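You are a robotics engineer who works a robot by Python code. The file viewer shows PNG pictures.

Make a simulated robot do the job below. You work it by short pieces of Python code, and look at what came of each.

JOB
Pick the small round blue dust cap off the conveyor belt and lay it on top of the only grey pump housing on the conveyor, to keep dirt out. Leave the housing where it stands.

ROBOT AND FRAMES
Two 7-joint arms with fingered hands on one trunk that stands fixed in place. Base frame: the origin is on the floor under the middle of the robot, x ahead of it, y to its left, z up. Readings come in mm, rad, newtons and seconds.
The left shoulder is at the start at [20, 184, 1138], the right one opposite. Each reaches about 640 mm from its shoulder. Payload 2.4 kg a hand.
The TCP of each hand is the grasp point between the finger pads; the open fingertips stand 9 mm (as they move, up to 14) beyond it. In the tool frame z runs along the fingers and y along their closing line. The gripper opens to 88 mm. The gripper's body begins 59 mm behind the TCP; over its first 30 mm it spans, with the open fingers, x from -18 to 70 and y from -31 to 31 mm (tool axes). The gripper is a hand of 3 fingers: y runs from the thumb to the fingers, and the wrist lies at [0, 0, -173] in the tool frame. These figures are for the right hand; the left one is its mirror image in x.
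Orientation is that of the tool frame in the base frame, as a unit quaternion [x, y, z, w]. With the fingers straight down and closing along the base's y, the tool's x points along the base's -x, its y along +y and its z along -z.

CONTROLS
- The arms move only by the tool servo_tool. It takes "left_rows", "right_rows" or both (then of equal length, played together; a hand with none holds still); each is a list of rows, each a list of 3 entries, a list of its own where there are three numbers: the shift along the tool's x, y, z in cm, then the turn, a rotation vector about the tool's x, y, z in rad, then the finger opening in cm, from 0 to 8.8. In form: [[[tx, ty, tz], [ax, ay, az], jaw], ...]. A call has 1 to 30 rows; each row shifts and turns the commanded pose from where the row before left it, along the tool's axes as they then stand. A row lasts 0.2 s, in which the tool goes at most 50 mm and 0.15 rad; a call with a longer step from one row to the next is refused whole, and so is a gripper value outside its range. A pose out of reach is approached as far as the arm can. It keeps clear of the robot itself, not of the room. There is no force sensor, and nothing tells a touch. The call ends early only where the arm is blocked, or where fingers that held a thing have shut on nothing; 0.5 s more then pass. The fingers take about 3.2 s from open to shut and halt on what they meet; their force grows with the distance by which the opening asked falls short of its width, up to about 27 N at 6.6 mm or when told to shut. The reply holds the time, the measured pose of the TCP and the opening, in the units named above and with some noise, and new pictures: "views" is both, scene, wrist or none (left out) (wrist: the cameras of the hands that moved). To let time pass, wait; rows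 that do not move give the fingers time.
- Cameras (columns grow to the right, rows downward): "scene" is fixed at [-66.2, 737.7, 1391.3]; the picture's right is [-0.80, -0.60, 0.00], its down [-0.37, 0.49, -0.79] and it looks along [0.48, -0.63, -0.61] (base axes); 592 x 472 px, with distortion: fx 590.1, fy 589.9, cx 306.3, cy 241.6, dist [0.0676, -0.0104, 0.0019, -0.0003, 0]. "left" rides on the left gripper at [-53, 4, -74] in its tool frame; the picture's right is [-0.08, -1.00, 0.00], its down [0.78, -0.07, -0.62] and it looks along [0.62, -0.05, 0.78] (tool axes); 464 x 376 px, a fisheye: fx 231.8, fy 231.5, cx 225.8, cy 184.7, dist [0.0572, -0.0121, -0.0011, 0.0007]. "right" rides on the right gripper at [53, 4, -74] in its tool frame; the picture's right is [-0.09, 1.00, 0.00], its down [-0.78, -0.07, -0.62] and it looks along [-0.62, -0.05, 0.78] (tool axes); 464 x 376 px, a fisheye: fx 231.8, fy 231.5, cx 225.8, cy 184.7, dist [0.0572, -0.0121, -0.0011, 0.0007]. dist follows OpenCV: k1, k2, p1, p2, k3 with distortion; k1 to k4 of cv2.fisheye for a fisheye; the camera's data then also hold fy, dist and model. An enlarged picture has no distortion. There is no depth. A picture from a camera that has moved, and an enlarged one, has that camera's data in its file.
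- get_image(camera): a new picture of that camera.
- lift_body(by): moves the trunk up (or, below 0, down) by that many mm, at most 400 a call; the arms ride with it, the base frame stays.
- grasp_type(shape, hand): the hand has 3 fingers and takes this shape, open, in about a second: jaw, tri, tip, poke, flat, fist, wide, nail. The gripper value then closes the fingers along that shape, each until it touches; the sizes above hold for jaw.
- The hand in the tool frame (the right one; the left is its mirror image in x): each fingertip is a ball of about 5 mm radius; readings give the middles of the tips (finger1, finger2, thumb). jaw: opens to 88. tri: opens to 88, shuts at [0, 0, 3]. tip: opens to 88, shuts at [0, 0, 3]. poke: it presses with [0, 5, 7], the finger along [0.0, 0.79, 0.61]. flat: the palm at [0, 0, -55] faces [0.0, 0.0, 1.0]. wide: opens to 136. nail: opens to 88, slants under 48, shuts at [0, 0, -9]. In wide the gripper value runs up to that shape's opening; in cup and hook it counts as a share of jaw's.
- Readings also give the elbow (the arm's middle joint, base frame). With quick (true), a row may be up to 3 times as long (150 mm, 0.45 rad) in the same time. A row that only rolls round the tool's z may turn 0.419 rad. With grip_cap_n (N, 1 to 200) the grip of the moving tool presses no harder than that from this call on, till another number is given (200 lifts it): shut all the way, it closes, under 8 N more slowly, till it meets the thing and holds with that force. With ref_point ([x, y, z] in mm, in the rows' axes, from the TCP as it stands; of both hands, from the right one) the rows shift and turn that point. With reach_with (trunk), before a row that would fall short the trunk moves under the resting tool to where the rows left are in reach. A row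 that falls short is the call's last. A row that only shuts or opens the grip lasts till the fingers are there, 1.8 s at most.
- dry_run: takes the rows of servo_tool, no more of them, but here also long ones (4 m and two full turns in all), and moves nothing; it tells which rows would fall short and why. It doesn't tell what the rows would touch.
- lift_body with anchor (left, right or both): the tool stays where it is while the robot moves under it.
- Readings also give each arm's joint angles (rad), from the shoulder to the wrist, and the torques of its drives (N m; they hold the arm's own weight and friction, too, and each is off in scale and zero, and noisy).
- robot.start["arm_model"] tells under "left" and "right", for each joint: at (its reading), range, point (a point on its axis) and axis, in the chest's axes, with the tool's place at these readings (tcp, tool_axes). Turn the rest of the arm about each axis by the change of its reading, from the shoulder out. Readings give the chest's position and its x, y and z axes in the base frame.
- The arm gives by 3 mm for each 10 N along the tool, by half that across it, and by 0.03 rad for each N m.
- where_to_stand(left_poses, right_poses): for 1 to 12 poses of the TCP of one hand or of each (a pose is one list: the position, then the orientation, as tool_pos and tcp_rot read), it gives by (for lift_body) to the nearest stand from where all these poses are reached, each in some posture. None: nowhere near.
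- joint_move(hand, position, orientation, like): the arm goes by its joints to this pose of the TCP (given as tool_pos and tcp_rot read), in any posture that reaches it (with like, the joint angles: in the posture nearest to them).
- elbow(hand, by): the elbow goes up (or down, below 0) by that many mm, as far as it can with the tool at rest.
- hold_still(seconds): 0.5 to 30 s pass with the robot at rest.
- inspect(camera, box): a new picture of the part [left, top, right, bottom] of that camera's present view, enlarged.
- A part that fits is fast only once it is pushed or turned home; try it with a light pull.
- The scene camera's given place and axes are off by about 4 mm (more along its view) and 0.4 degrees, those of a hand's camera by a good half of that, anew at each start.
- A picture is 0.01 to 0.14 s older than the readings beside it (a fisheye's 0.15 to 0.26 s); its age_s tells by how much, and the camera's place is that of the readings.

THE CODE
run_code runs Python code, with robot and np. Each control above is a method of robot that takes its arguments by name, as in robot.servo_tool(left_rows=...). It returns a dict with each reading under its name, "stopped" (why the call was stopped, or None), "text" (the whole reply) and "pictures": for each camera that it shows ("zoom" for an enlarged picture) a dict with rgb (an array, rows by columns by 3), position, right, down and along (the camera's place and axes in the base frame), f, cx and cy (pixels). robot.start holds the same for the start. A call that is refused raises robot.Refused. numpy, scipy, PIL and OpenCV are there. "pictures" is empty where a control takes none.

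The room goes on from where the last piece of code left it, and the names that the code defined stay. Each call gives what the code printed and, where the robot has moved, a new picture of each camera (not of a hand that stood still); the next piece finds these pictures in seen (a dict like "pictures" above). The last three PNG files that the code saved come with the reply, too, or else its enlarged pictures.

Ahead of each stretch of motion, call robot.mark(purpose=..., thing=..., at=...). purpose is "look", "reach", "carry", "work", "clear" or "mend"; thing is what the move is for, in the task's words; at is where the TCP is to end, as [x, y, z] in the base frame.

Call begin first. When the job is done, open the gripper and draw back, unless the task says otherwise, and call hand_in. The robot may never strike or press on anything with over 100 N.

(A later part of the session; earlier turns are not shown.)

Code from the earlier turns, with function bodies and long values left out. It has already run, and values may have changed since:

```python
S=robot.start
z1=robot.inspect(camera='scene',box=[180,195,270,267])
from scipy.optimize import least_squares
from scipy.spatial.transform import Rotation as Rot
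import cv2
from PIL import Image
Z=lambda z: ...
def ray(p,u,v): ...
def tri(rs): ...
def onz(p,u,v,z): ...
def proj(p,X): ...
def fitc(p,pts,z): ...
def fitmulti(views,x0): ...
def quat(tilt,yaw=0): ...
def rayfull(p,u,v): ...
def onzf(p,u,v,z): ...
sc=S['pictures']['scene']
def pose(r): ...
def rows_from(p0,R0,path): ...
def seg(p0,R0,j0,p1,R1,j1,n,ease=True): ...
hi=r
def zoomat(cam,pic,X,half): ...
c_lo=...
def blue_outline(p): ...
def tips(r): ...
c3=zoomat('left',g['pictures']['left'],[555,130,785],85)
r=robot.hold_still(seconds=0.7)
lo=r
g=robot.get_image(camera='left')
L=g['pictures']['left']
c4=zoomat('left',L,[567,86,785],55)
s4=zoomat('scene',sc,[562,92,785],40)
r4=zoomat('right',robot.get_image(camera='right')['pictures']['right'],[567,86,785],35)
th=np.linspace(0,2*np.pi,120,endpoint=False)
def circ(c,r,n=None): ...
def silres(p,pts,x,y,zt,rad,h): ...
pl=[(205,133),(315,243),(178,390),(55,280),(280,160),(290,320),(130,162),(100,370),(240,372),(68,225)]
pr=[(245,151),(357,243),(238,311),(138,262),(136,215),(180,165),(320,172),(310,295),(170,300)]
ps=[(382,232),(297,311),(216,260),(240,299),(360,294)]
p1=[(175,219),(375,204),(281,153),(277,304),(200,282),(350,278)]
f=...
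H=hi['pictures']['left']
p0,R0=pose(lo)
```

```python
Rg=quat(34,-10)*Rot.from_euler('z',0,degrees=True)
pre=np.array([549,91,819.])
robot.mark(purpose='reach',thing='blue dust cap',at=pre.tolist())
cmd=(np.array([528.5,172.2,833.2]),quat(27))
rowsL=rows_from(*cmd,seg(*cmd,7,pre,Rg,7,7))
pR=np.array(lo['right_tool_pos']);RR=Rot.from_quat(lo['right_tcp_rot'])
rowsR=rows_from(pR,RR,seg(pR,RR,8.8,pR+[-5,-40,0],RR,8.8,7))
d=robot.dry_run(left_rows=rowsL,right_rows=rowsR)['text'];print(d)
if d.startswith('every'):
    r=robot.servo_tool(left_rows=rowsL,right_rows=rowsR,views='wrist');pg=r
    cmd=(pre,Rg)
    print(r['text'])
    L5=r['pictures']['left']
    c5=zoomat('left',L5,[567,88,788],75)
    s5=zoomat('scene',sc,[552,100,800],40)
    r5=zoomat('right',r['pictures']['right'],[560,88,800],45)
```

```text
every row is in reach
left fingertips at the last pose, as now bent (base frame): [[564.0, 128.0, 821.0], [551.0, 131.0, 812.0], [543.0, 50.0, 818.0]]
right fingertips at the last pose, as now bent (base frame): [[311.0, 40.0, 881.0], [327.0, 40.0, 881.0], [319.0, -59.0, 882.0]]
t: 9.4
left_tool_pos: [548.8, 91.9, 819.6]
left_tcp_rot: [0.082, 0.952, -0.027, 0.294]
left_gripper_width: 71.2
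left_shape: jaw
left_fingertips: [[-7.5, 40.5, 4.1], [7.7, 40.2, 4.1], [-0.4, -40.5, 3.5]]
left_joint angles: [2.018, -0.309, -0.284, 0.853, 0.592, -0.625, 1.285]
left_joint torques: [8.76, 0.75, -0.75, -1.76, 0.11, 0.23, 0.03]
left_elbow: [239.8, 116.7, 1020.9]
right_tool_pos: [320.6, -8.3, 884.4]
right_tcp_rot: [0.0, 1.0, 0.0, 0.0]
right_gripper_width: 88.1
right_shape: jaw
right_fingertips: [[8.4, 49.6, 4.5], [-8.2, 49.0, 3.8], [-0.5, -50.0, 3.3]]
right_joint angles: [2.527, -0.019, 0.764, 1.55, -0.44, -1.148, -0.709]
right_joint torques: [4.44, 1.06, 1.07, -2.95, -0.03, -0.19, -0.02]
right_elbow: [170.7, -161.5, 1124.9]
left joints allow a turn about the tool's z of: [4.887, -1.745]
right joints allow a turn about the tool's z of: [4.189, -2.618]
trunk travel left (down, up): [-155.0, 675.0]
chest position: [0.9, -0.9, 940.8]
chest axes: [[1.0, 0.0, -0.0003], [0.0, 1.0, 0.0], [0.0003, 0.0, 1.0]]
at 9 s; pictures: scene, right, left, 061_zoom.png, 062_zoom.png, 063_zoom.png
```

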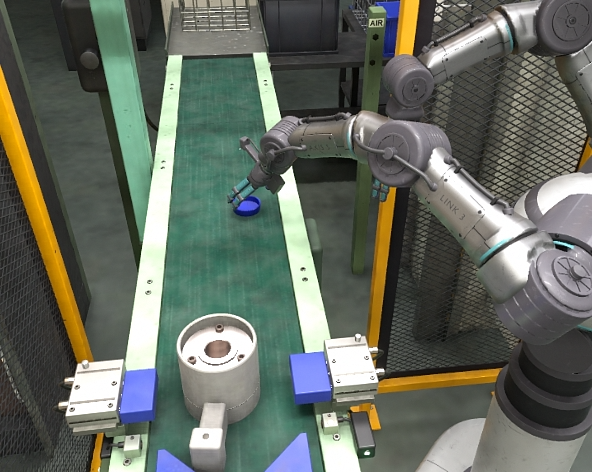

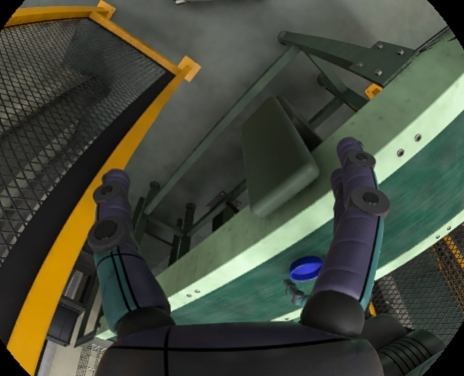

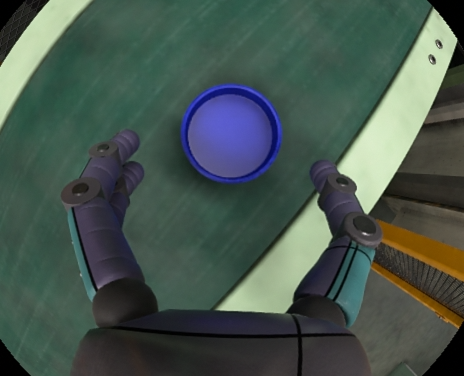

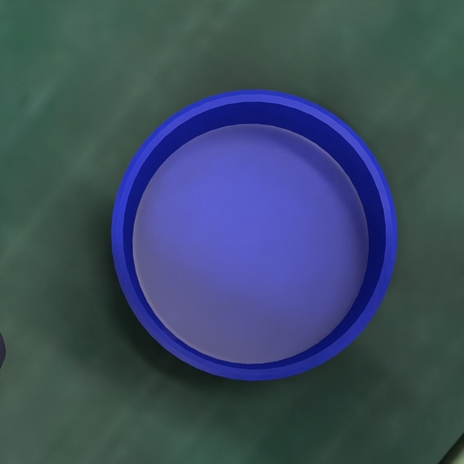

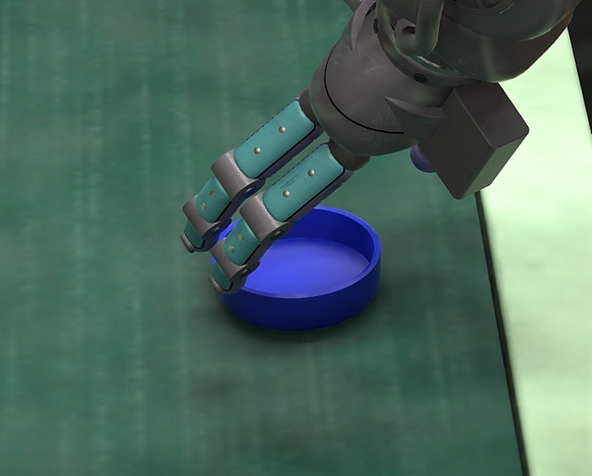

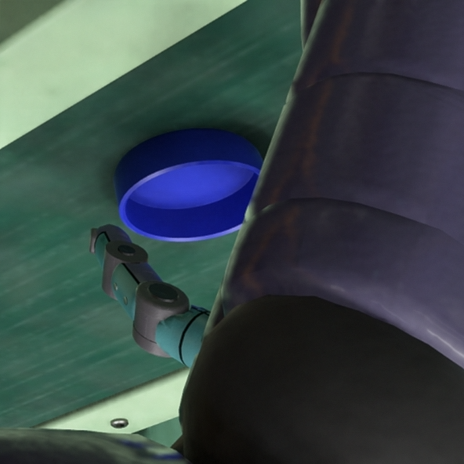

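```python
pg=robot.hold_still(seconds=0.5)
print(pg['left_tool_pos'],pg['left_tcp_rot'],pg['left_fingertips'])
L5=robot.get_image(camera='left')['pictures']['left']
R5=robot.get_image(camera='right')['pictures']['right']
c5=zoomat('left',L5,[567,88,788],75)
r5=zoomat('right',R5,[560,78,800],35)
fL=Z(robot.inspect(camera='left',box=[85,115,165,195]))
tL=Z(robot.inspect(camera='left',box=[290,140,370,220]))
print(L5['position'])
print(fitmulti([(c5,blue_outline(c5)[::20]),(c4,[(205,133),(315,243),(178,390),(280,160),(290,320),(130,162),(240,372),(76,280)])],[567,88,792,26]))
for zz in (789,792,795): print(zz,fitc(c5,blue_outline(c5)[::5],zz))
def over(p,name,curves=(),balls=(),s=2):
    im=cv2.resize(p['rgb'],None,fx=s,fy=s,interpolation=cv2.INTER_CUBIC)
    im=(255*(im/255.)**0.7).astype(np.uint8).copy()
    for C in curves:
        for q in proj(p,C)[::2]: cv2.circle(im,(int(round((q[0]+.5)*s)),int(round((q[1]+.5)*s))),1,(255,0,0),-1)
    for X,rad in balls:
        d=X-p['position'];d/=np.linalg.norm(d);a=np.cross(d,[0.3,0.2,1]);a/=np.linalg.norm(a);b=np.cross(d,a)
        for q in proj(p,X+rad*(np.outer(np.cos(th),a)+np.outer(np.sin(th),b)))[::2]: cv2.circle(im,(int(round((q[0]+.5)*s)),int(round((q[1]+.5)*s))),1,(255,255,0),-1)
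    Image.fromarray(im).save(name)
B=list(zip(tips(pg),(5.2,5.2,5.8)))
over(fL,'a.png',balls=B);over(tL,'b.png',balls=B);over(r5,'c.png',balls=B,curves=[circ([567,88,792],26),circ([567,88,780],26)])
```

```text
[548.7, 92.1, 819.5] [0.082, 0.952, -0.027, 0.294] [[-7.5, 40.5, 4.1], [7.7, 40.2, 4.1], [-0.4, -40.5, 3.5]]
[551.7  95.3 910.8]
(array([567.5,  87. , 790.6,  26.8]), np.float64(0.77))
789 (array([567.6,  86.9,  27.1]), np.float64(0.14))
792 (array([567.3,  87.1,  26.5]), np.float64(0.13))
795 (array([566.9,  87.3,  25.8]), np.float64(0.13))
at 10 s; pictures: scene, a.png, b.png, c.png
```

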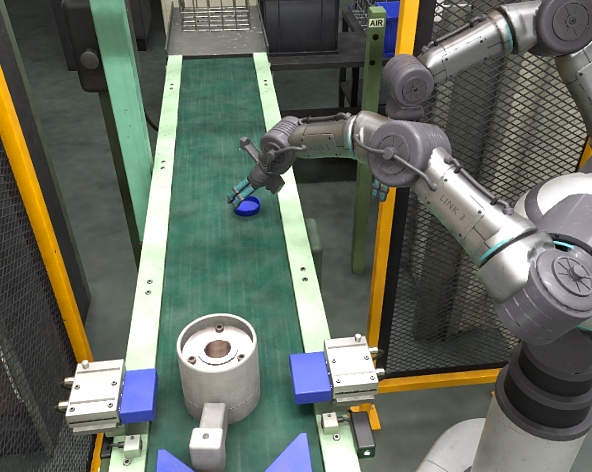

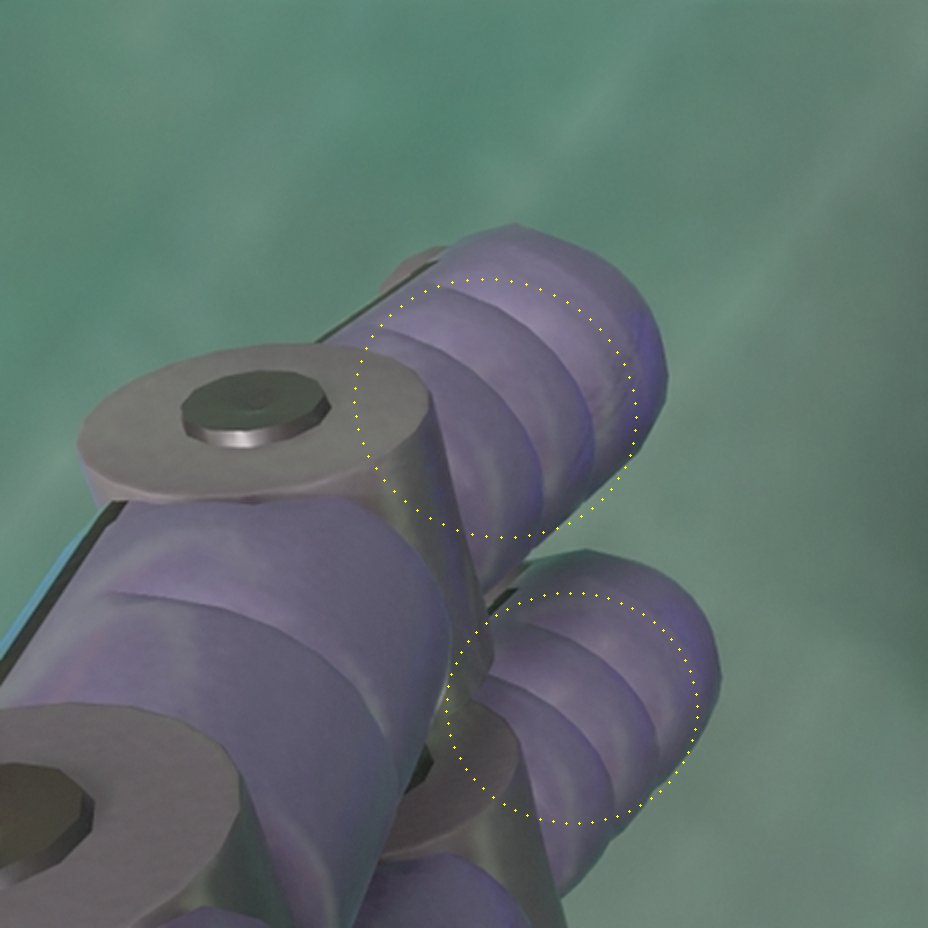

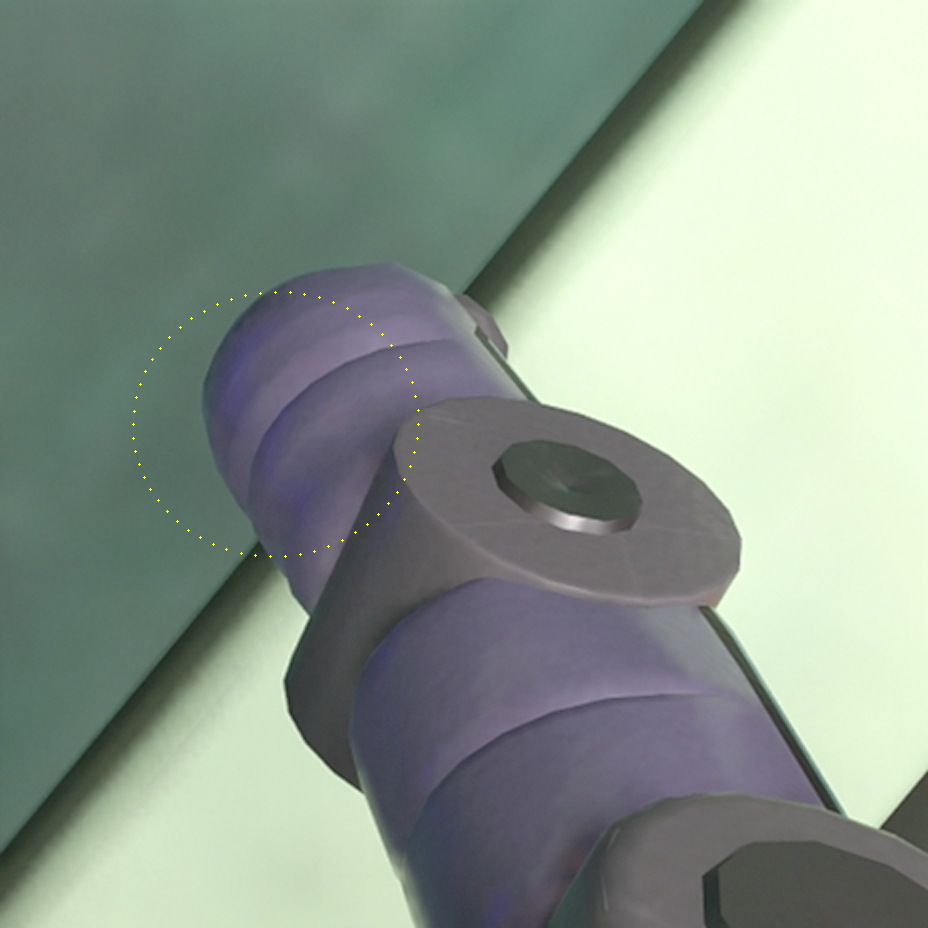

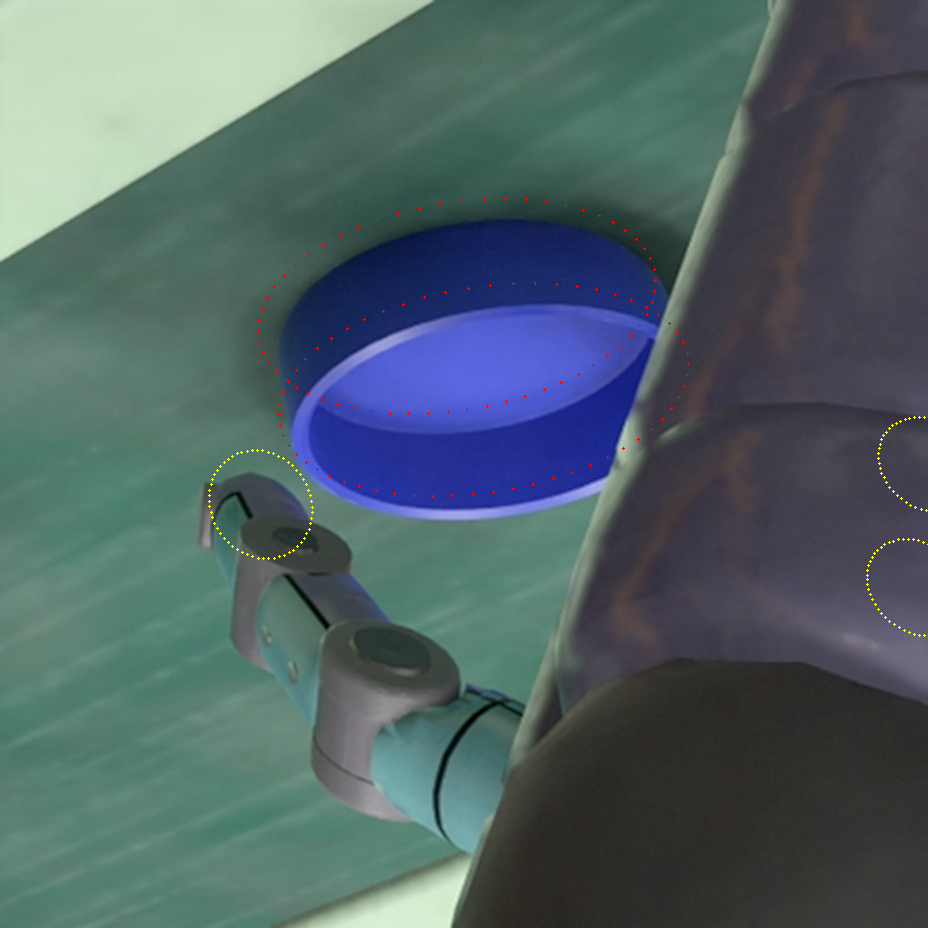

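```python
def quat2(tilt,yaw,roll):
    return Rot.from_euler('z',yaw,degrees=True)*Rot.from_euler('x',roll,degrees=True)*Rot.from_euler('y',-tilt,degrees=True)*Rot.from_quat([0,1,0,0])
Rg2=quat2(34,-10,2.5)
gp=np.array([564.1,89.2,791.0])
robot.mark(purpose='reach',thing='blue dust cap',at=gp.tolist())
rowsL=rows_from(*cmd,seg(*cmd,7,gp,Rg2,6.2,6))
d=robot.dry_run(left_rows=rowsL)['text'];print(d)
if d.startswith('every'):
    r=robot.servo_tool(left_rows=rowsL,views='wrist');cmd=(gp,Rg2)
    print(r['text'].split('right_tool')[0]);print(tips(r))
    c6=zoomat('left',r['pictures']['left'],[566,89,788],120)
    s6=zoomat('scene',sc,[560,95,790],36)
    r6=zoomat('right',R5,[560,78,795],35)
    print(fitc(c6,blue_outline(c6)[::5],790.6))
```

```text
every row is in reach
left fingertips at the last pose, as now bent (base frame): [[579.0, 127.0, 795.0], [566.0, 129.0, 786.0], [558.0, 48.0, 788.0]]
t: 11.4
left_tool_pos: [562.9, 88.5, 792.7]
left_tcp_rot: [0.089, 0.952, -0.006, 0.293]
left_gripper_width: 61.6
left_shape: jaw
left_fingertips: [[-7.9, 35.7, 4.2], [8.4, 35.6, 3.8], [-0.3, -36.0, 2.9]]
left_joint angles: [1.836, -0.307, -0.384, 0.618, 0.534, -0.677, 1.391]
left_joint torques: [8.49, 0.85, -1.03, -2.06, 0.02, 0.1, 0.1]
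left_elbow: [249.2, 123.4, 978.7]

[[577.83133775 122.05415264 795.09039606]
 [564.34791113 124.68569677 786.30790313]
 [558.53199108  52.83870854 788.99962304]]
(array([567.7,  87.1,  27.2]), np.float64(0.23))
at 11 s; pictures: scene, left, 075_zoom.png, 076_zoom.png, 077_zoom.png
```

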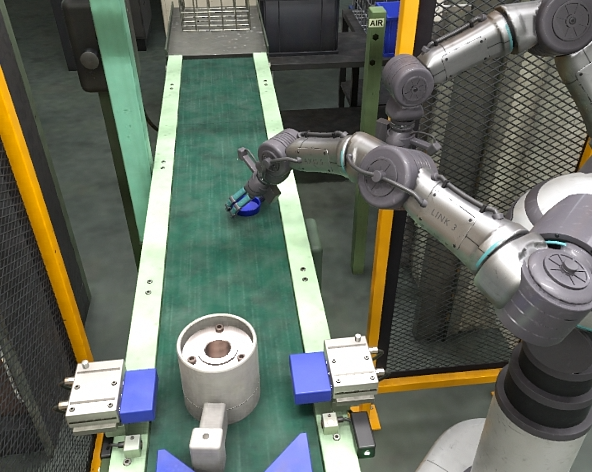

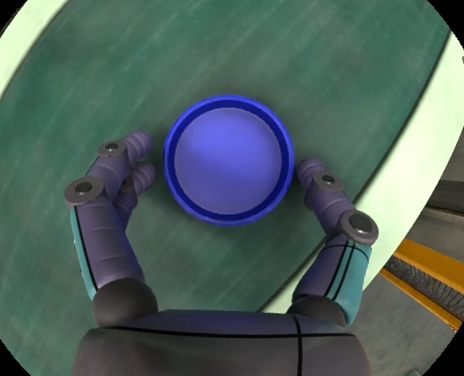

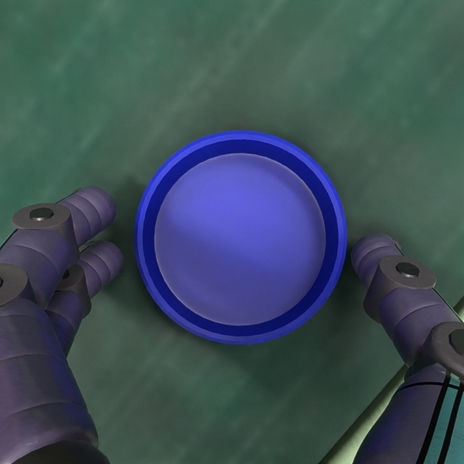

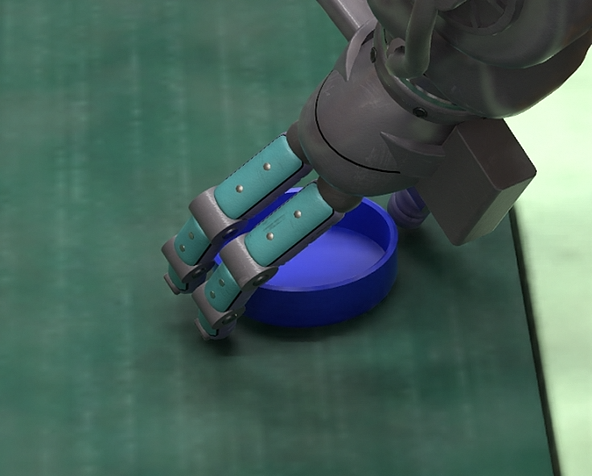

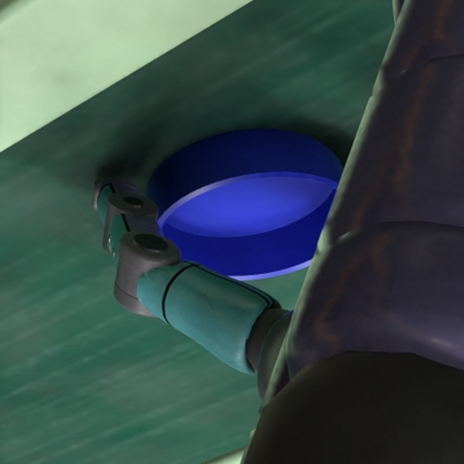

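```python
r=robot.hold_still(seconds=0.5)
print(r['text'].split('right_tool')[0]);print(tips(r))
L6=robot.get_image(camera='left')['pictures']['left']
c6=zoomat('left',L6,[566,89,788],120)
def tcp_from_cam(p):
    Rc=np.stack([p['right'],p['down'],p['along']],1)
    p0=S['pictures']['left'];Rc0=np.stack([p0['right'],p0['down'],p0['along']],1)
    Rt0=np.diag([-1.,1,-1])
    R=Rot.from_matrix(Rc@Rc0.T@Rt0)
    return p['position']-R.apply([-52.6,4.2,-73.8]),R
for p in (L,L5,L6):
    t,R=tcp_from_cam(p);print(t.round(1),R.as_quat().round(4))
print(Rg2.as_quat())
for zz in (789,791,793): print(zz,fitc(c6,blue_outline(c6)[::5],zz),fitc(c5,blue_outline(c5)[::5],zz))
s6=zoomat('scene',sc,[560,125,786],22)
```

```text
t: 11.9
left_tool_pos: [562.9, 88.6, 792.7]
left_tcp_rot: [0.088, 0.952, -0.004, 0.293]
left_gripper_width: 62.0
left_shape: jaw
left_fingertips: [[-7.9, 35.7, 4.2], [8.4, 35.6, 3.8], [-0.4, -36.6, 2.2]]
left_joint angles: [1.836, -0.307, -0.384, 0.618, 0.534, -0.677, 1.391]
left_joint torques: [8.92, 0.35, -0.82, -1.88, 0.08, 0.14, 0.08]
left_elbow: [249.2, 123.4, 978.7]

[[577.72722607 122.19203661 795.20368602]
 [564.23874567 124.8103891  786.42501148]
 [558.23226071  52.37177634 789.49250555]]
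[527.7 173.1 833.3] [-3.000e-04  9.721e-01 -5.000e-04  2.344e-01]
[549.1  91.  820.2] [ 0.0815  0.9521 -0.0278  0.2935]
[562.7  89.1 793.5] [ 0.0873  0.9519 -0.0049  0.2937]
[ 0.0896814   0.95188313 -0.00469352  0.29300805]
789 (array([567.4,  87.1,  27.7]), np.float64(0.25)) (array([567.6,  86.9,  27.1]), np.float64(0.14))
791 (array([567.4,  87.2,  27.1]), np.float64(0.25)) (array([567.4,  87. ,  26.7]), np.float64(0.13))
793 (array([567.3,  87.2,  26.5]), np.float64(0.24)) (array([567.1,  87.2,  26.3]), np.float64(0.13))
at 12 s; pictures: scene, 081_zoom.png, 082_zoom.png
```

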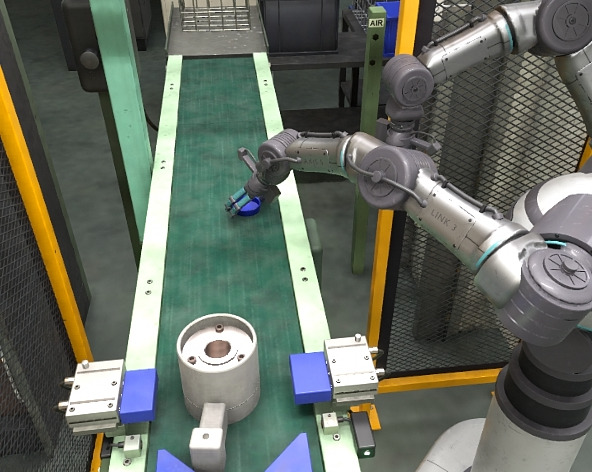

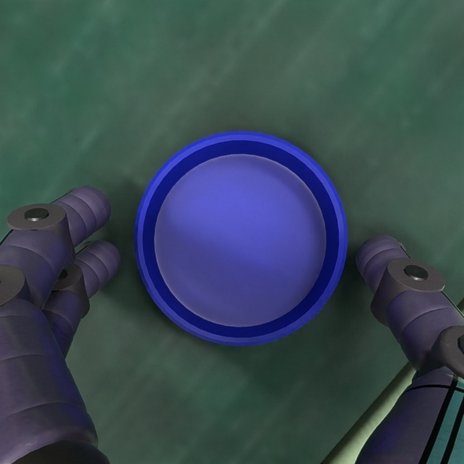

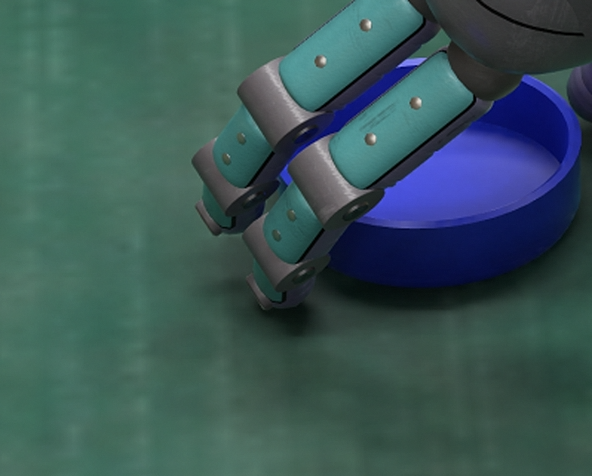

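```python
gp2=gp+np.array([2.9,-1.0,0.2])
robot.mark(purpose='reach',thing='blue dust cap',at=gp2.tolist())
rowsL=rows_from(*cmd,[(gp2,Rg2,5.8),(gp2,Rg2,0)])
r=robot.servo_tool(left_rows=rowsL,grip_cap_n=5,views='wrist');cmd=(gp2,Rg2)
print(r['text'].split('right_tool')[0]);print(tips(r),r['stopped'])
r=robot.hold_still(seconds=0.5);gr_=r
print(r['text'].split('right_tool')[0])
L7=robot.get_image(camera='left')['pictures']['left']
c7=zoomat('left',L7,[566,89,788],120)
s7=zoomat('scene',sc,[560,95,790],30)
r7=zoomat('right',R5,[560,78,795],35)
print(fitc(c7,blue_outline(c7)[::5],792.5))
```

```text
t: 14.4
left_tool_pos: [566.0, 87.8, 792.9]
left_tcp_rot: [0.09, 0.952, -0.005, 0.293]
left_gripper_width: 45.6
left_shape: jaw
left_fingertips: [[-8.1, 26.7, 3.1], [7.4, 26.7, 2.6], [-0.2, -29.5, 3.0]]
left_joint angles: [1.798, -0.298, -0.405, 0.536, 0.52, -0.716, 1.422]
left_joint torques: [8.09, 0.49, -0.4, -1.74, 0.16, -0.02, 0.07]
left_elbow: [251.3, 122.7, 971.6]

[[578.9568322  112.50938939 796.01071942]
 [566.09003317 115.15045017 787.76631037]
 [562.69275641  58.55883704 789.25218849]] None
t: 14.9
left_tool_pos: [566.0, 88.0, 793.0]
left_tcp_rot: [0.089, 0.952, -0.005, 0.293]
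left_gripper_width: 45.2
left_shape: jaw
left_fingertips: [[-8.0, 26.5, 4.2], [7.4, 26.7, 2.6], [-0.4, -31.1, 2.8]]
left_joint angles: [1.798, -0.297, -0.405, 0.538, 0.52, -0.716, 1.422]
left_joint torques: [8.17, -0.13, -0.49, -1.82, 0.17, 0.0, 0.12]
left_elbow: [251.3, 122.7, 971.6]

(array([565.4,  86.4,  26.3]), np.float64(1.3))
at 15 s; pictures: scene, left, 087_zoom.png, 088_zoom.png, 089_zoom.png
```

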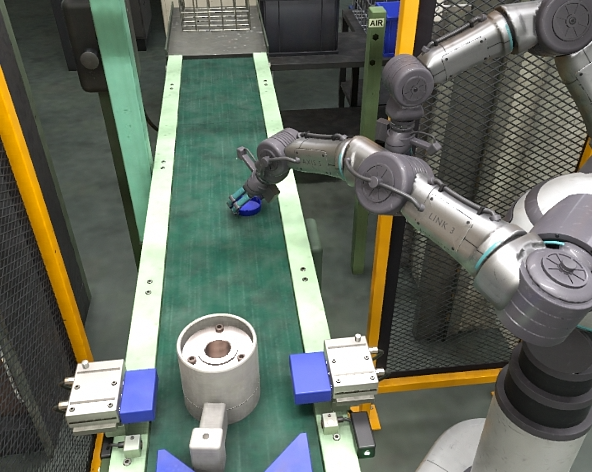

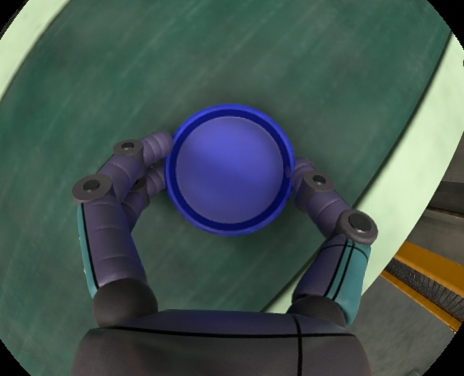

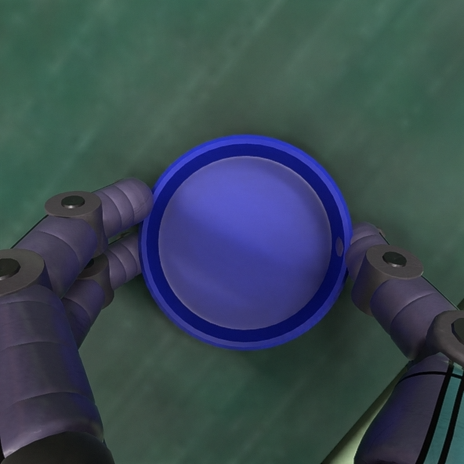

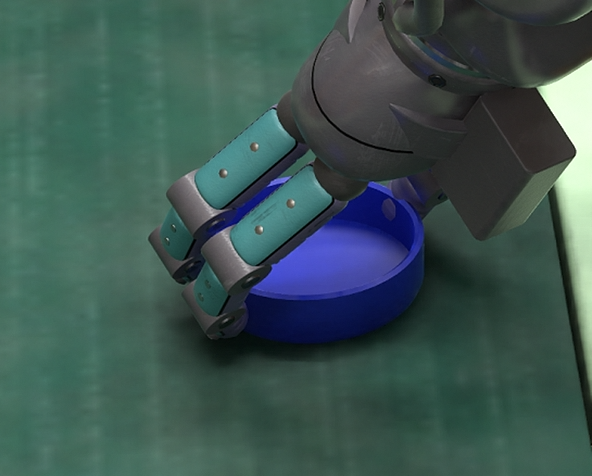

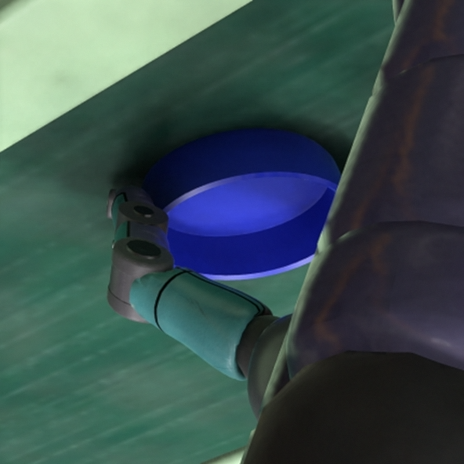

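```python
up=gp2+np.array([-8,3,35])
robot.mark(purpose='carry',thing='blue dust cap',at=up.tolist())
path=[(gp2+[0,0,3],Rg2,0),(gp2+[-0.5,0,10],Rg2,0),(gp2+[-2,0.5,19],Rg2,0),(gp2+[-5,1.5,28],Rg2,0),(up,Rg2,0)]
r=robot.servo_tool(left_rows=rows_from(*cmd,path),views='wrist');cmd=(up,Rg2)
print(r['text'].split('right_tool')[0]);print(r['stopped'])
BOX=[141,80,321,260]
c8=Z(robot.inspect(camera='left',box=BOX))
s8=zoomat('scene',sc,up+[-6,8,-2],30)
r8=zoomat('right',R5,up+[0,-8,0],35)
```

```text
t: 16.2
left_tool_pos: [557.8, 91.0, 826.0]
left_tcp_rot: [0.089, 0.952, -0.006, 0.293]
left_gripper_width: 43.7
left_shape: jaw
left_fingertips: [[-8.5, 22.6, 2.8], [8.7, 26.8, 3.3], [-0.1, -30.3, 2.9]]
left_joint angles: [1.96, -0.318, -0.356, 0.712, 0.545, -0.709, 1.361]
left_joint torques: [8.63, 0.37, -0.88, -2.2, 0.08, 0.14, 0.07]
left_elbow: [245.3, 117.8, 1007.5]

None
at 16 s; pictures: scene, left, 092_zoom.png, 093_zoom.png, 094_zoom.png
```

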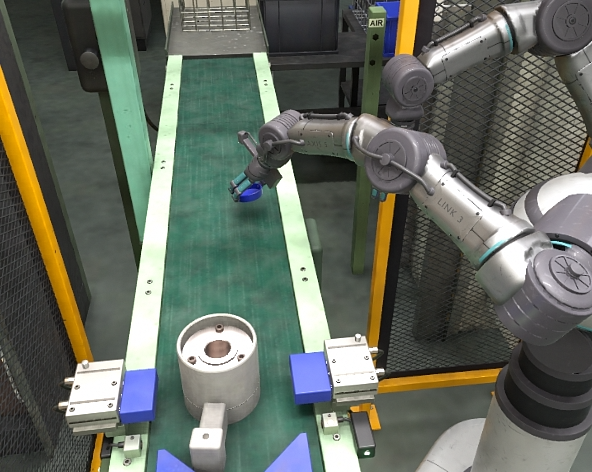

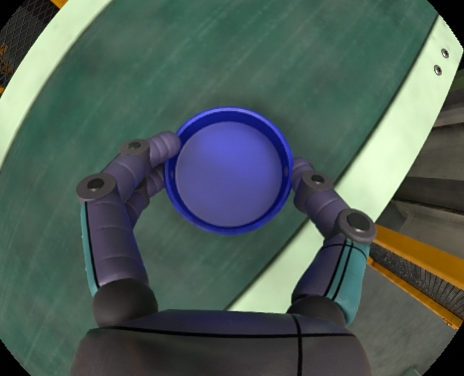

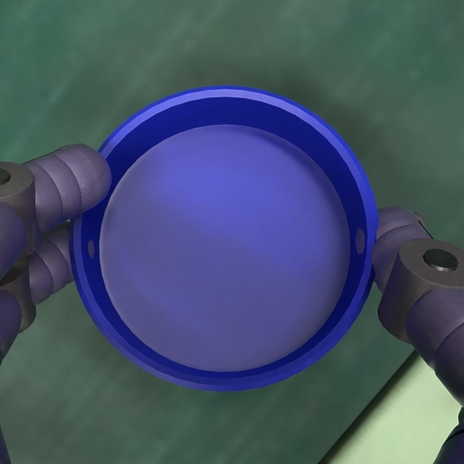

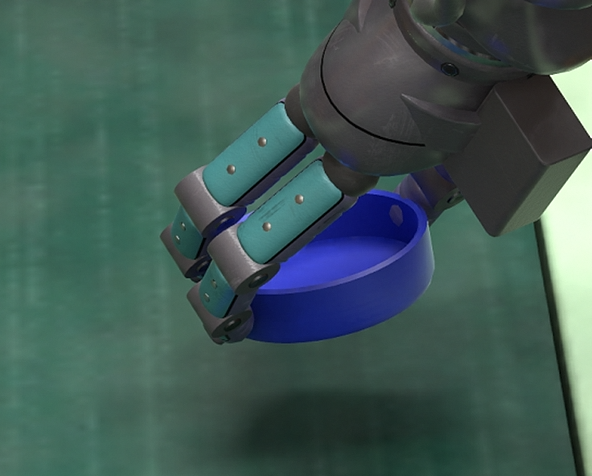

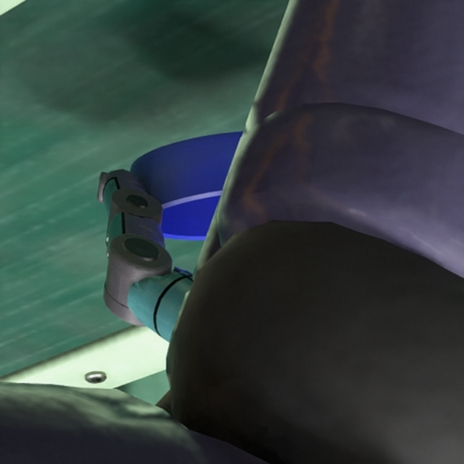

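```python
for i in range(2):
    r=robot.hold_still(seconds=0.6)
    print(r['left_tool_pos'],r['left_gripper_width'],r['left_fingertips'])
    if i==0: c9a=Z(robot.inspect(camera='left',box=BOX))
c9=Z(robot.inspect(camera='left',box=BOX));h9=r
s9=zoomat('scene',sc,up+[-6,8,-2],30)
```

```text
[557.9, 91.0, 825.8] 43.7 [[-8.5, 22.6, 2.8], [8.7, 26.8, 3.3], [-0.1, -30.3, 2.9]]
[557.9, 91.0, 825.8] 43.7 [[-8.5, 22.6, 2.8], [8.7, 26.8, 3.3], [-0.1, -30.3, 2.9]]
at 17 s; pictures: scene, 097_zoom.png, 099_zoom.png, 100_zoom.png
```

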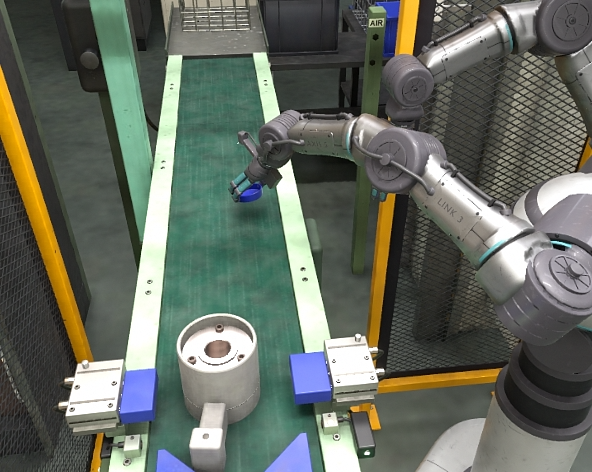

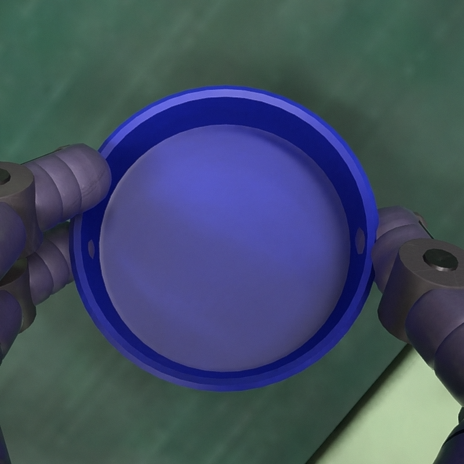

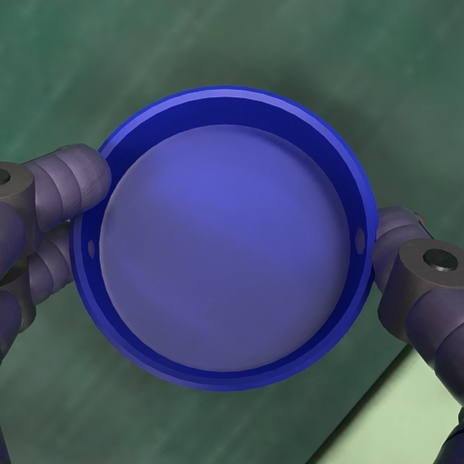

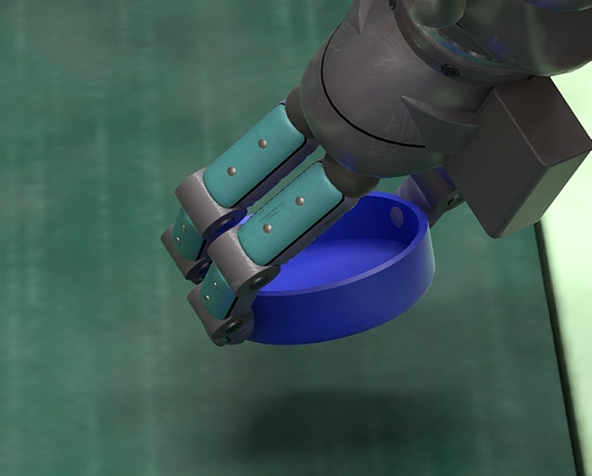

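```python
from scipy.ndimage import map_coordinates,gaussian_filter
def edges(p,c,r0,r1,fn,angs,sign=-1):
    im=gaussian_filter(fn(p['rgb'].astype(float)),1.0);out=[]
    for a in np.radians(angs):
        rr=np.arange(r0,r1,0.25);u=c[0]+rr*np.cos(a);v=c[1]+rr*np.sin(a)
        gq=np.gradient(map_coordinates(im,[v,u],order=1))*sign;k=np.argmax(gq);out.append((u[k],v[k]))
    return np.array(out)
fl=lambda im:im[...,0]+im[...,1]
bl=lambda im:np.clip(im[...,2]-im[...,1],0,70)
A=np.arange(0,360,10)
def cres(p,pts,C,n,rad):
    out=[]
    for u,v in pts:
        o,d=ray(p,u,v);X=o+d*((C-o)@n)/(d@n);out.append(np.linalg.norm(X-C)-rad)
    return np.array(out)
def nrm(a,b):
    n=np.array([np.tan(a),np.tan(b),1]);return n/np.linalg.norm(n)
# level reference views
refs=[(c5,edges(c5,(251,243),110,126,fl,A),blue_outline(c5)[::20]),(c6,edges(c6,(240,240),78,94,fl,A),blue_outline(c6)[::20]),(c_lo,edges(c_lo,(278,253),98,116,fl,A),blue_outline(c_lo)[::20])]
RAD=26.3
def capfit(p,fe,oe,C0,dep=10.0,rf=None):
    def res(x):
        n=nrm(x[3],x[4]);C=x[:3]
        return np.r_[cres(p,oe,C,n,RAD),cres(p,fe,C-n*dep,n,x[5] if rf is None else rf)]
    f=least_squares(res,[*C0,0,0,24],loss='soft_l1',f_scale=0.1);return f.x,np.median(np.abs(f.fun))
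for dep in (9,10,11):
  for p,fe,oe in refs:
    x,e=capfit(p,fe,oe,onz(p,*oe.mean(0),792),dep);print(dep,x[:3].round(1),np.degrees(x[3:5]).round(1),x[5].round(2),e.round(3))
A2=np.r_[30:160:8,230:345:8]
def inhand(p,C0):
    fe=edges(p,(225,248),116,131,fl,np.r_[20:170:8,230:345:8]);oe=edges(p,(225,239),140,165,bl,A2)
    x,e=capfit(p,fe,oe,C0);print('held',x[:3].round(1),np.degrees(x[3:5]).round(1),x[5].round(2),e.round(3));return x[:3],nrm(*x[3:5])
C9,n9=inhand(c9,up)
def Rn(n):
    ax=np.cross([0,0,1],n);return Rot.from_rotvec(ax/np.linalg.norm(ax)*np.arccos(n[2]))
off=np.array([-9.5,7.5,-3])
over(s9,'a.png',curves=[circ(C9+off,RAD,Rn(n9)),circ(C9+off-n9*11.5,RAD,Rn(n9))])
over(c9,'b.png',curves=[circ(C9,RAD,Rn(n9)),circ(C9-n9*10,24,Rn(n9))])
t9,R9=tcp_from_cam(c9);print(R9.inv().apply(C9-t9),R9.inv().apply(n9))
```

```text
9 [565.9  88.4 793.2] [-11.8  14.2] 22.72 0.262
9 [567.4  87.1 793.8] [ 0.8 -0.6] 23.34 0.04
9 [552.  161.9 791.8] [ 0.8 -1.1] 23.41 0.05
10 [565.9  88.4 793.1] [-11.5  13.7] 22.9 0.237
10 [567.4  87.2 793.8] [ 0.6 -0.4] 23.58 0.04
10 [552.  161.9 791.7] [ 0.3 -0.5] 23.57 0.035
11 [565.9  88.4 793. ] [-11.3  13.2] 23.08 0.22
11 [567.4  87.2 793.8] [ 0.4 -0.3] 23.81 0.041
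11 [552.  161.9 791.5] [-0.1  0.1] 23.74 0.033
held [558.3  89.7 827. ] [13.   0.3] 23.49 0.029
[-2.13860513 -1.01871131  1.28940189] [-0.72581065  0.08405783 -0.68273947]
at 17 s; pictures: a.png, b.png
```

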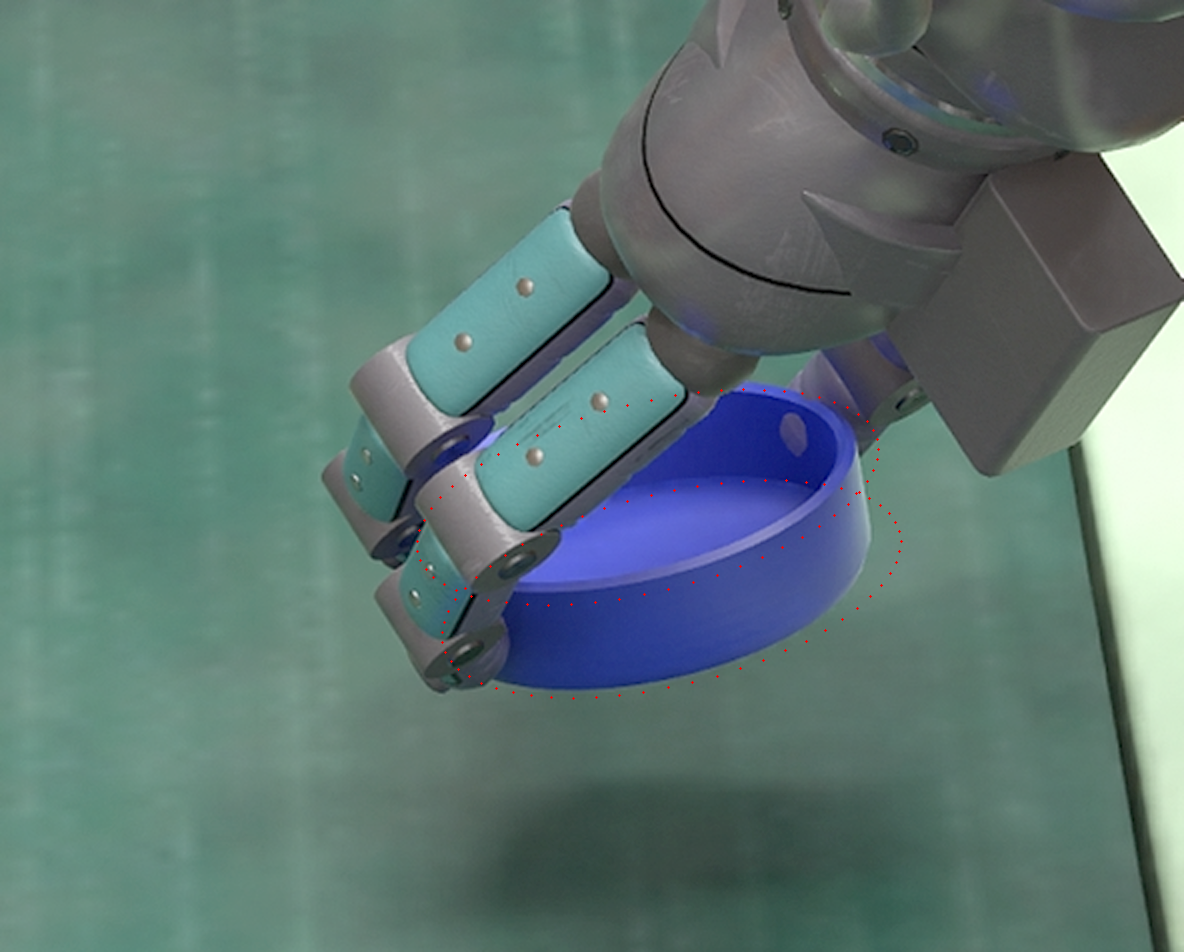

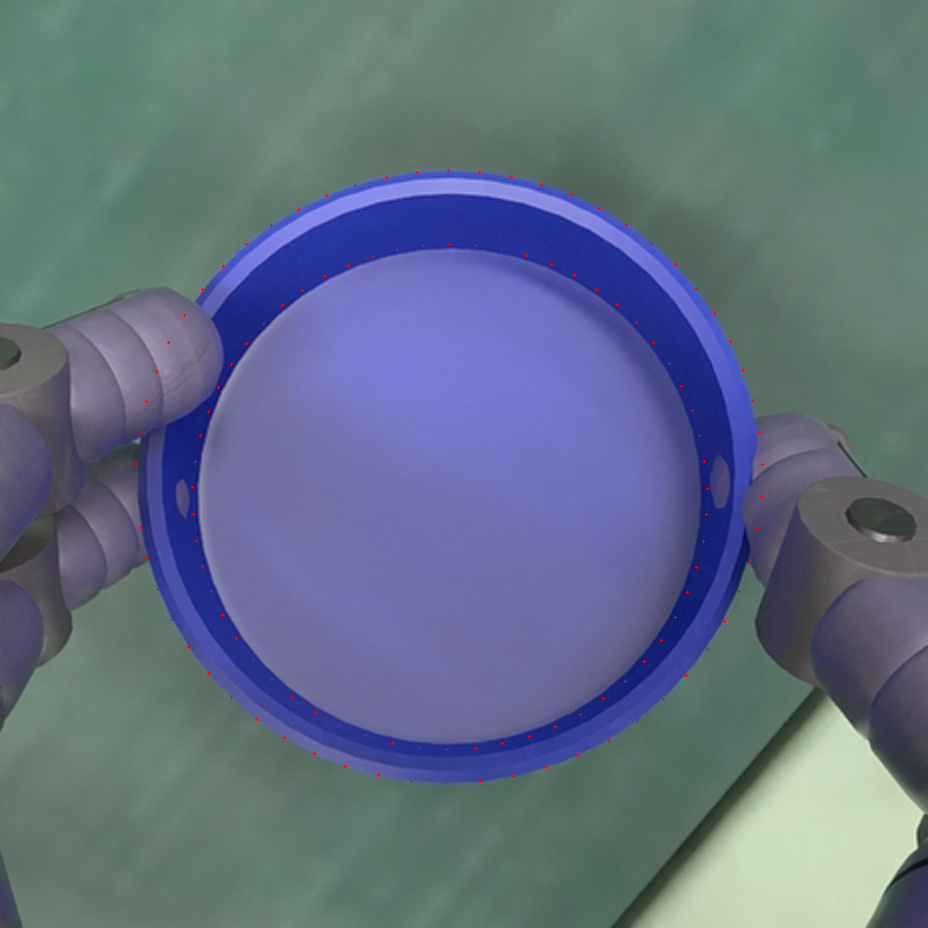

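```python
L9=robot.get_image(camera='left')['pictures']['left']
def toolpt(p,u,v,x):
    t,R=tcp_from_cam(p);o,d=rayfull(p,u,v);o=R.inv().apply(o-t);d=R.inv().apply(d)
    return o+d*(x-o[0])/d[0]
for nm,p,pts in (('held',L9,[(135,146),(97,183),(317,179),(355,221)]),('62',L6,[(111,146),(84,186),(328,179),(357,222)]),('71',L5,[(104,147),(81,188),(342,181),(365,227)])):
    print(nm,[toolpt(p,*q,x).round(1).tolist() for q,x in zip(pts,(-16,-16.5,-9,-9.5))])
Ct=R9.inv().apply(C9-t9);nt=R9.inv().apply(n9)
def place_pose(resid,yaw,H=(309.3,418.5),zb=858.5):
    # cap normal leaning forward by resid degrees
    R=quat2(34+12.6-resid,yaw,2.5)
    n_des=Rot.from_euler('z',yaw,degrees=True).apply([np.sin(np.radians(resid)),0,np.cos(np.radians(resid))])
    n=R.apply(nt);ax=np.cross(n,n_des);R=Rot.from_rotvec(ax)*R
    B=np.array([*H,zb+23.5*np.tan(np.radians(resid))])
    return B+12*n_des-R.apply(Ct),R
pp,Rp=place_pose(8,18);print(pp,Rp.as_matrix().round(3))
hov=pp+[0,0,30]
def carry_path(n=20):
    P=[up,up+[-15,25,95],hov+[70,-90,25],hov];out=[];rv=(Rg2.inv()*Rp).as_rotvec()
    for i in range(1,n+1):
        s=0.5-0.5*np.cos(np.pi*i/n)
        q=(1-s)**3*P[0]+3*(1-s)**2*s*P[1]+3*(1-s)*s*s*P[2]+s**3*P[3]
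        out.append((q,Rg2*Rot.from_rotvec(rv*s),0))
    return out
cp=carry_path();print(np.array([c[0] for c in cp]).round(0).tolist())
print(robot.dry_run(left_rows=rows_from(*cmd,cp+[(pp,Rp,0)]))['text'])
```

```text
held [[-16.0, 30.4, -10.6], [-16.5, 34.3, -31.0], [-9.0, -31.3, -12.2], [-9.5, -37.3, -32.5]]
62 [[-16.0, 38.8, -11.2], [-16.5, 37.5, -32.6], [-9.0, -35.9, -11.7], [-9.5, -37.8, -32.9]]
71 [[-16.0, 41.0, -12.0], [-16.5, 38.0, -33.4], [-9.0, -41.5, -12.2], [-9.5, -39.8, -34.8]]
[308.21338579 419.25808325 873.44091818] [[-0.759 -0.303  0.576]
 [-0.187  0.949  0.253]
 [-0.623  0.084 -0.777]]
[[559.0, 92.0, 828.0], [558.0, 93.0, 833.0], [555.0, 97.0, 841.0], [551.0, 103.0, 851.0], [543.0, 113.0, 862.0], [533.0, 128.0, 874.0], [518.0, 147.0, 886.0], [500.0, 172.0, 896.0], [478.0, 200.0, 904.0], [454.0, 231.0, 910.0], [429.0, 263.0, 914.0], [405.0, 295.0, 916.0], [382.0, 324.0, 916.0], [362.0, 351.0, 914.0], [344.0, 373.0, 912.0], [331.0, 390.0, 910.0], [320.0, 403.0, 907.0], [314.0, 412.0, 905.0], [310.0, 418.0, 904.0], [308.0, 419.0, 903.0]]
every row is in reach
left fingertips at the last pose, as now bent (base frame): [[308.0, 443.0, 878.0], [295.0, 445.0, 868.0], [318.0, 392.0, 869.0]]
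at 17 s; pictures: scene
```

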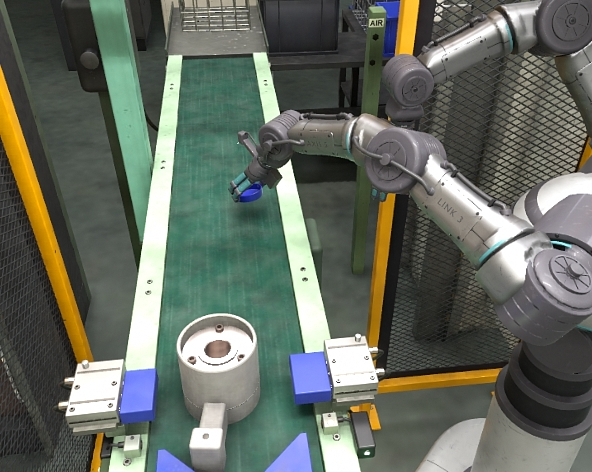

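```python
pp,Rp=place_pose(5,18);hov=pp+[0,0,32]
robot.mark(purpose='carry',thing='blue dust cap',at=hov.round(1).tolist())
r=robot.servo_tool(left_rows=rows_from(*cmd,carry_path(20)),views='wrist');cmd=(hov,Rp)
print(r['stopped'])
r=robot.hold_still(seconds=0.5);hv=r
print(r['text'].split('right_tool')[0],hov,Rp.as_quat())
L10=robot.get_image(camera='left')['pictures']['left']
c10=Z(robot.inspect(camera='left',box=BOX))
w10=zoomat('left',L10,[309,419,868],115)
s10=zoomat('scene',sc,[309,419,880],55)
C10,n10=inhand(c10,hov);t10,R10=tcp_from_cam(c10);print(t10,R10.inv().apply(C10-t10),R10.inv().apply(n10))
```

```text
None
t: 22.2
left_tool_pos: [306.3, 418.6, 905.4]
left_tcp_rot: [-0.128, 0.925, 0.094, 0.344]
left_gripper_width: 43.7
left_shape: jaw
left_fingertips: [[-8.5, 22.6, 2.8], [8.7, 26.8, 3.3], [-0.1, -30.3, 2.9]]
left_joint angles: [2.962, 0.173, -0.799, 2.087, 1.187, -0.302, -0.035]
left_joint torques: [3.03, -3.24, 0.08, -1.96, 0.11, 0.02, 0.07]
left_elbow: [77.1, 242.2, 1170.9]
 [307.63572949 419.07613755 904.13620786] [-0.1296722   0.92465551  0.09391475  0.34551025]
held [308.7 419.7 905.9] [4.1 1.2] 23.48 0.051
[306.15894226 419.94037947 905.48017956] [-2.14232138 -0.99004313  1.18910027] [-0.7172833   0.08197773 -0.69194243]
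at 22 s; pictures: scene, left, 108_zoom.png, 109_zoom.png, 110_zoom.png
```

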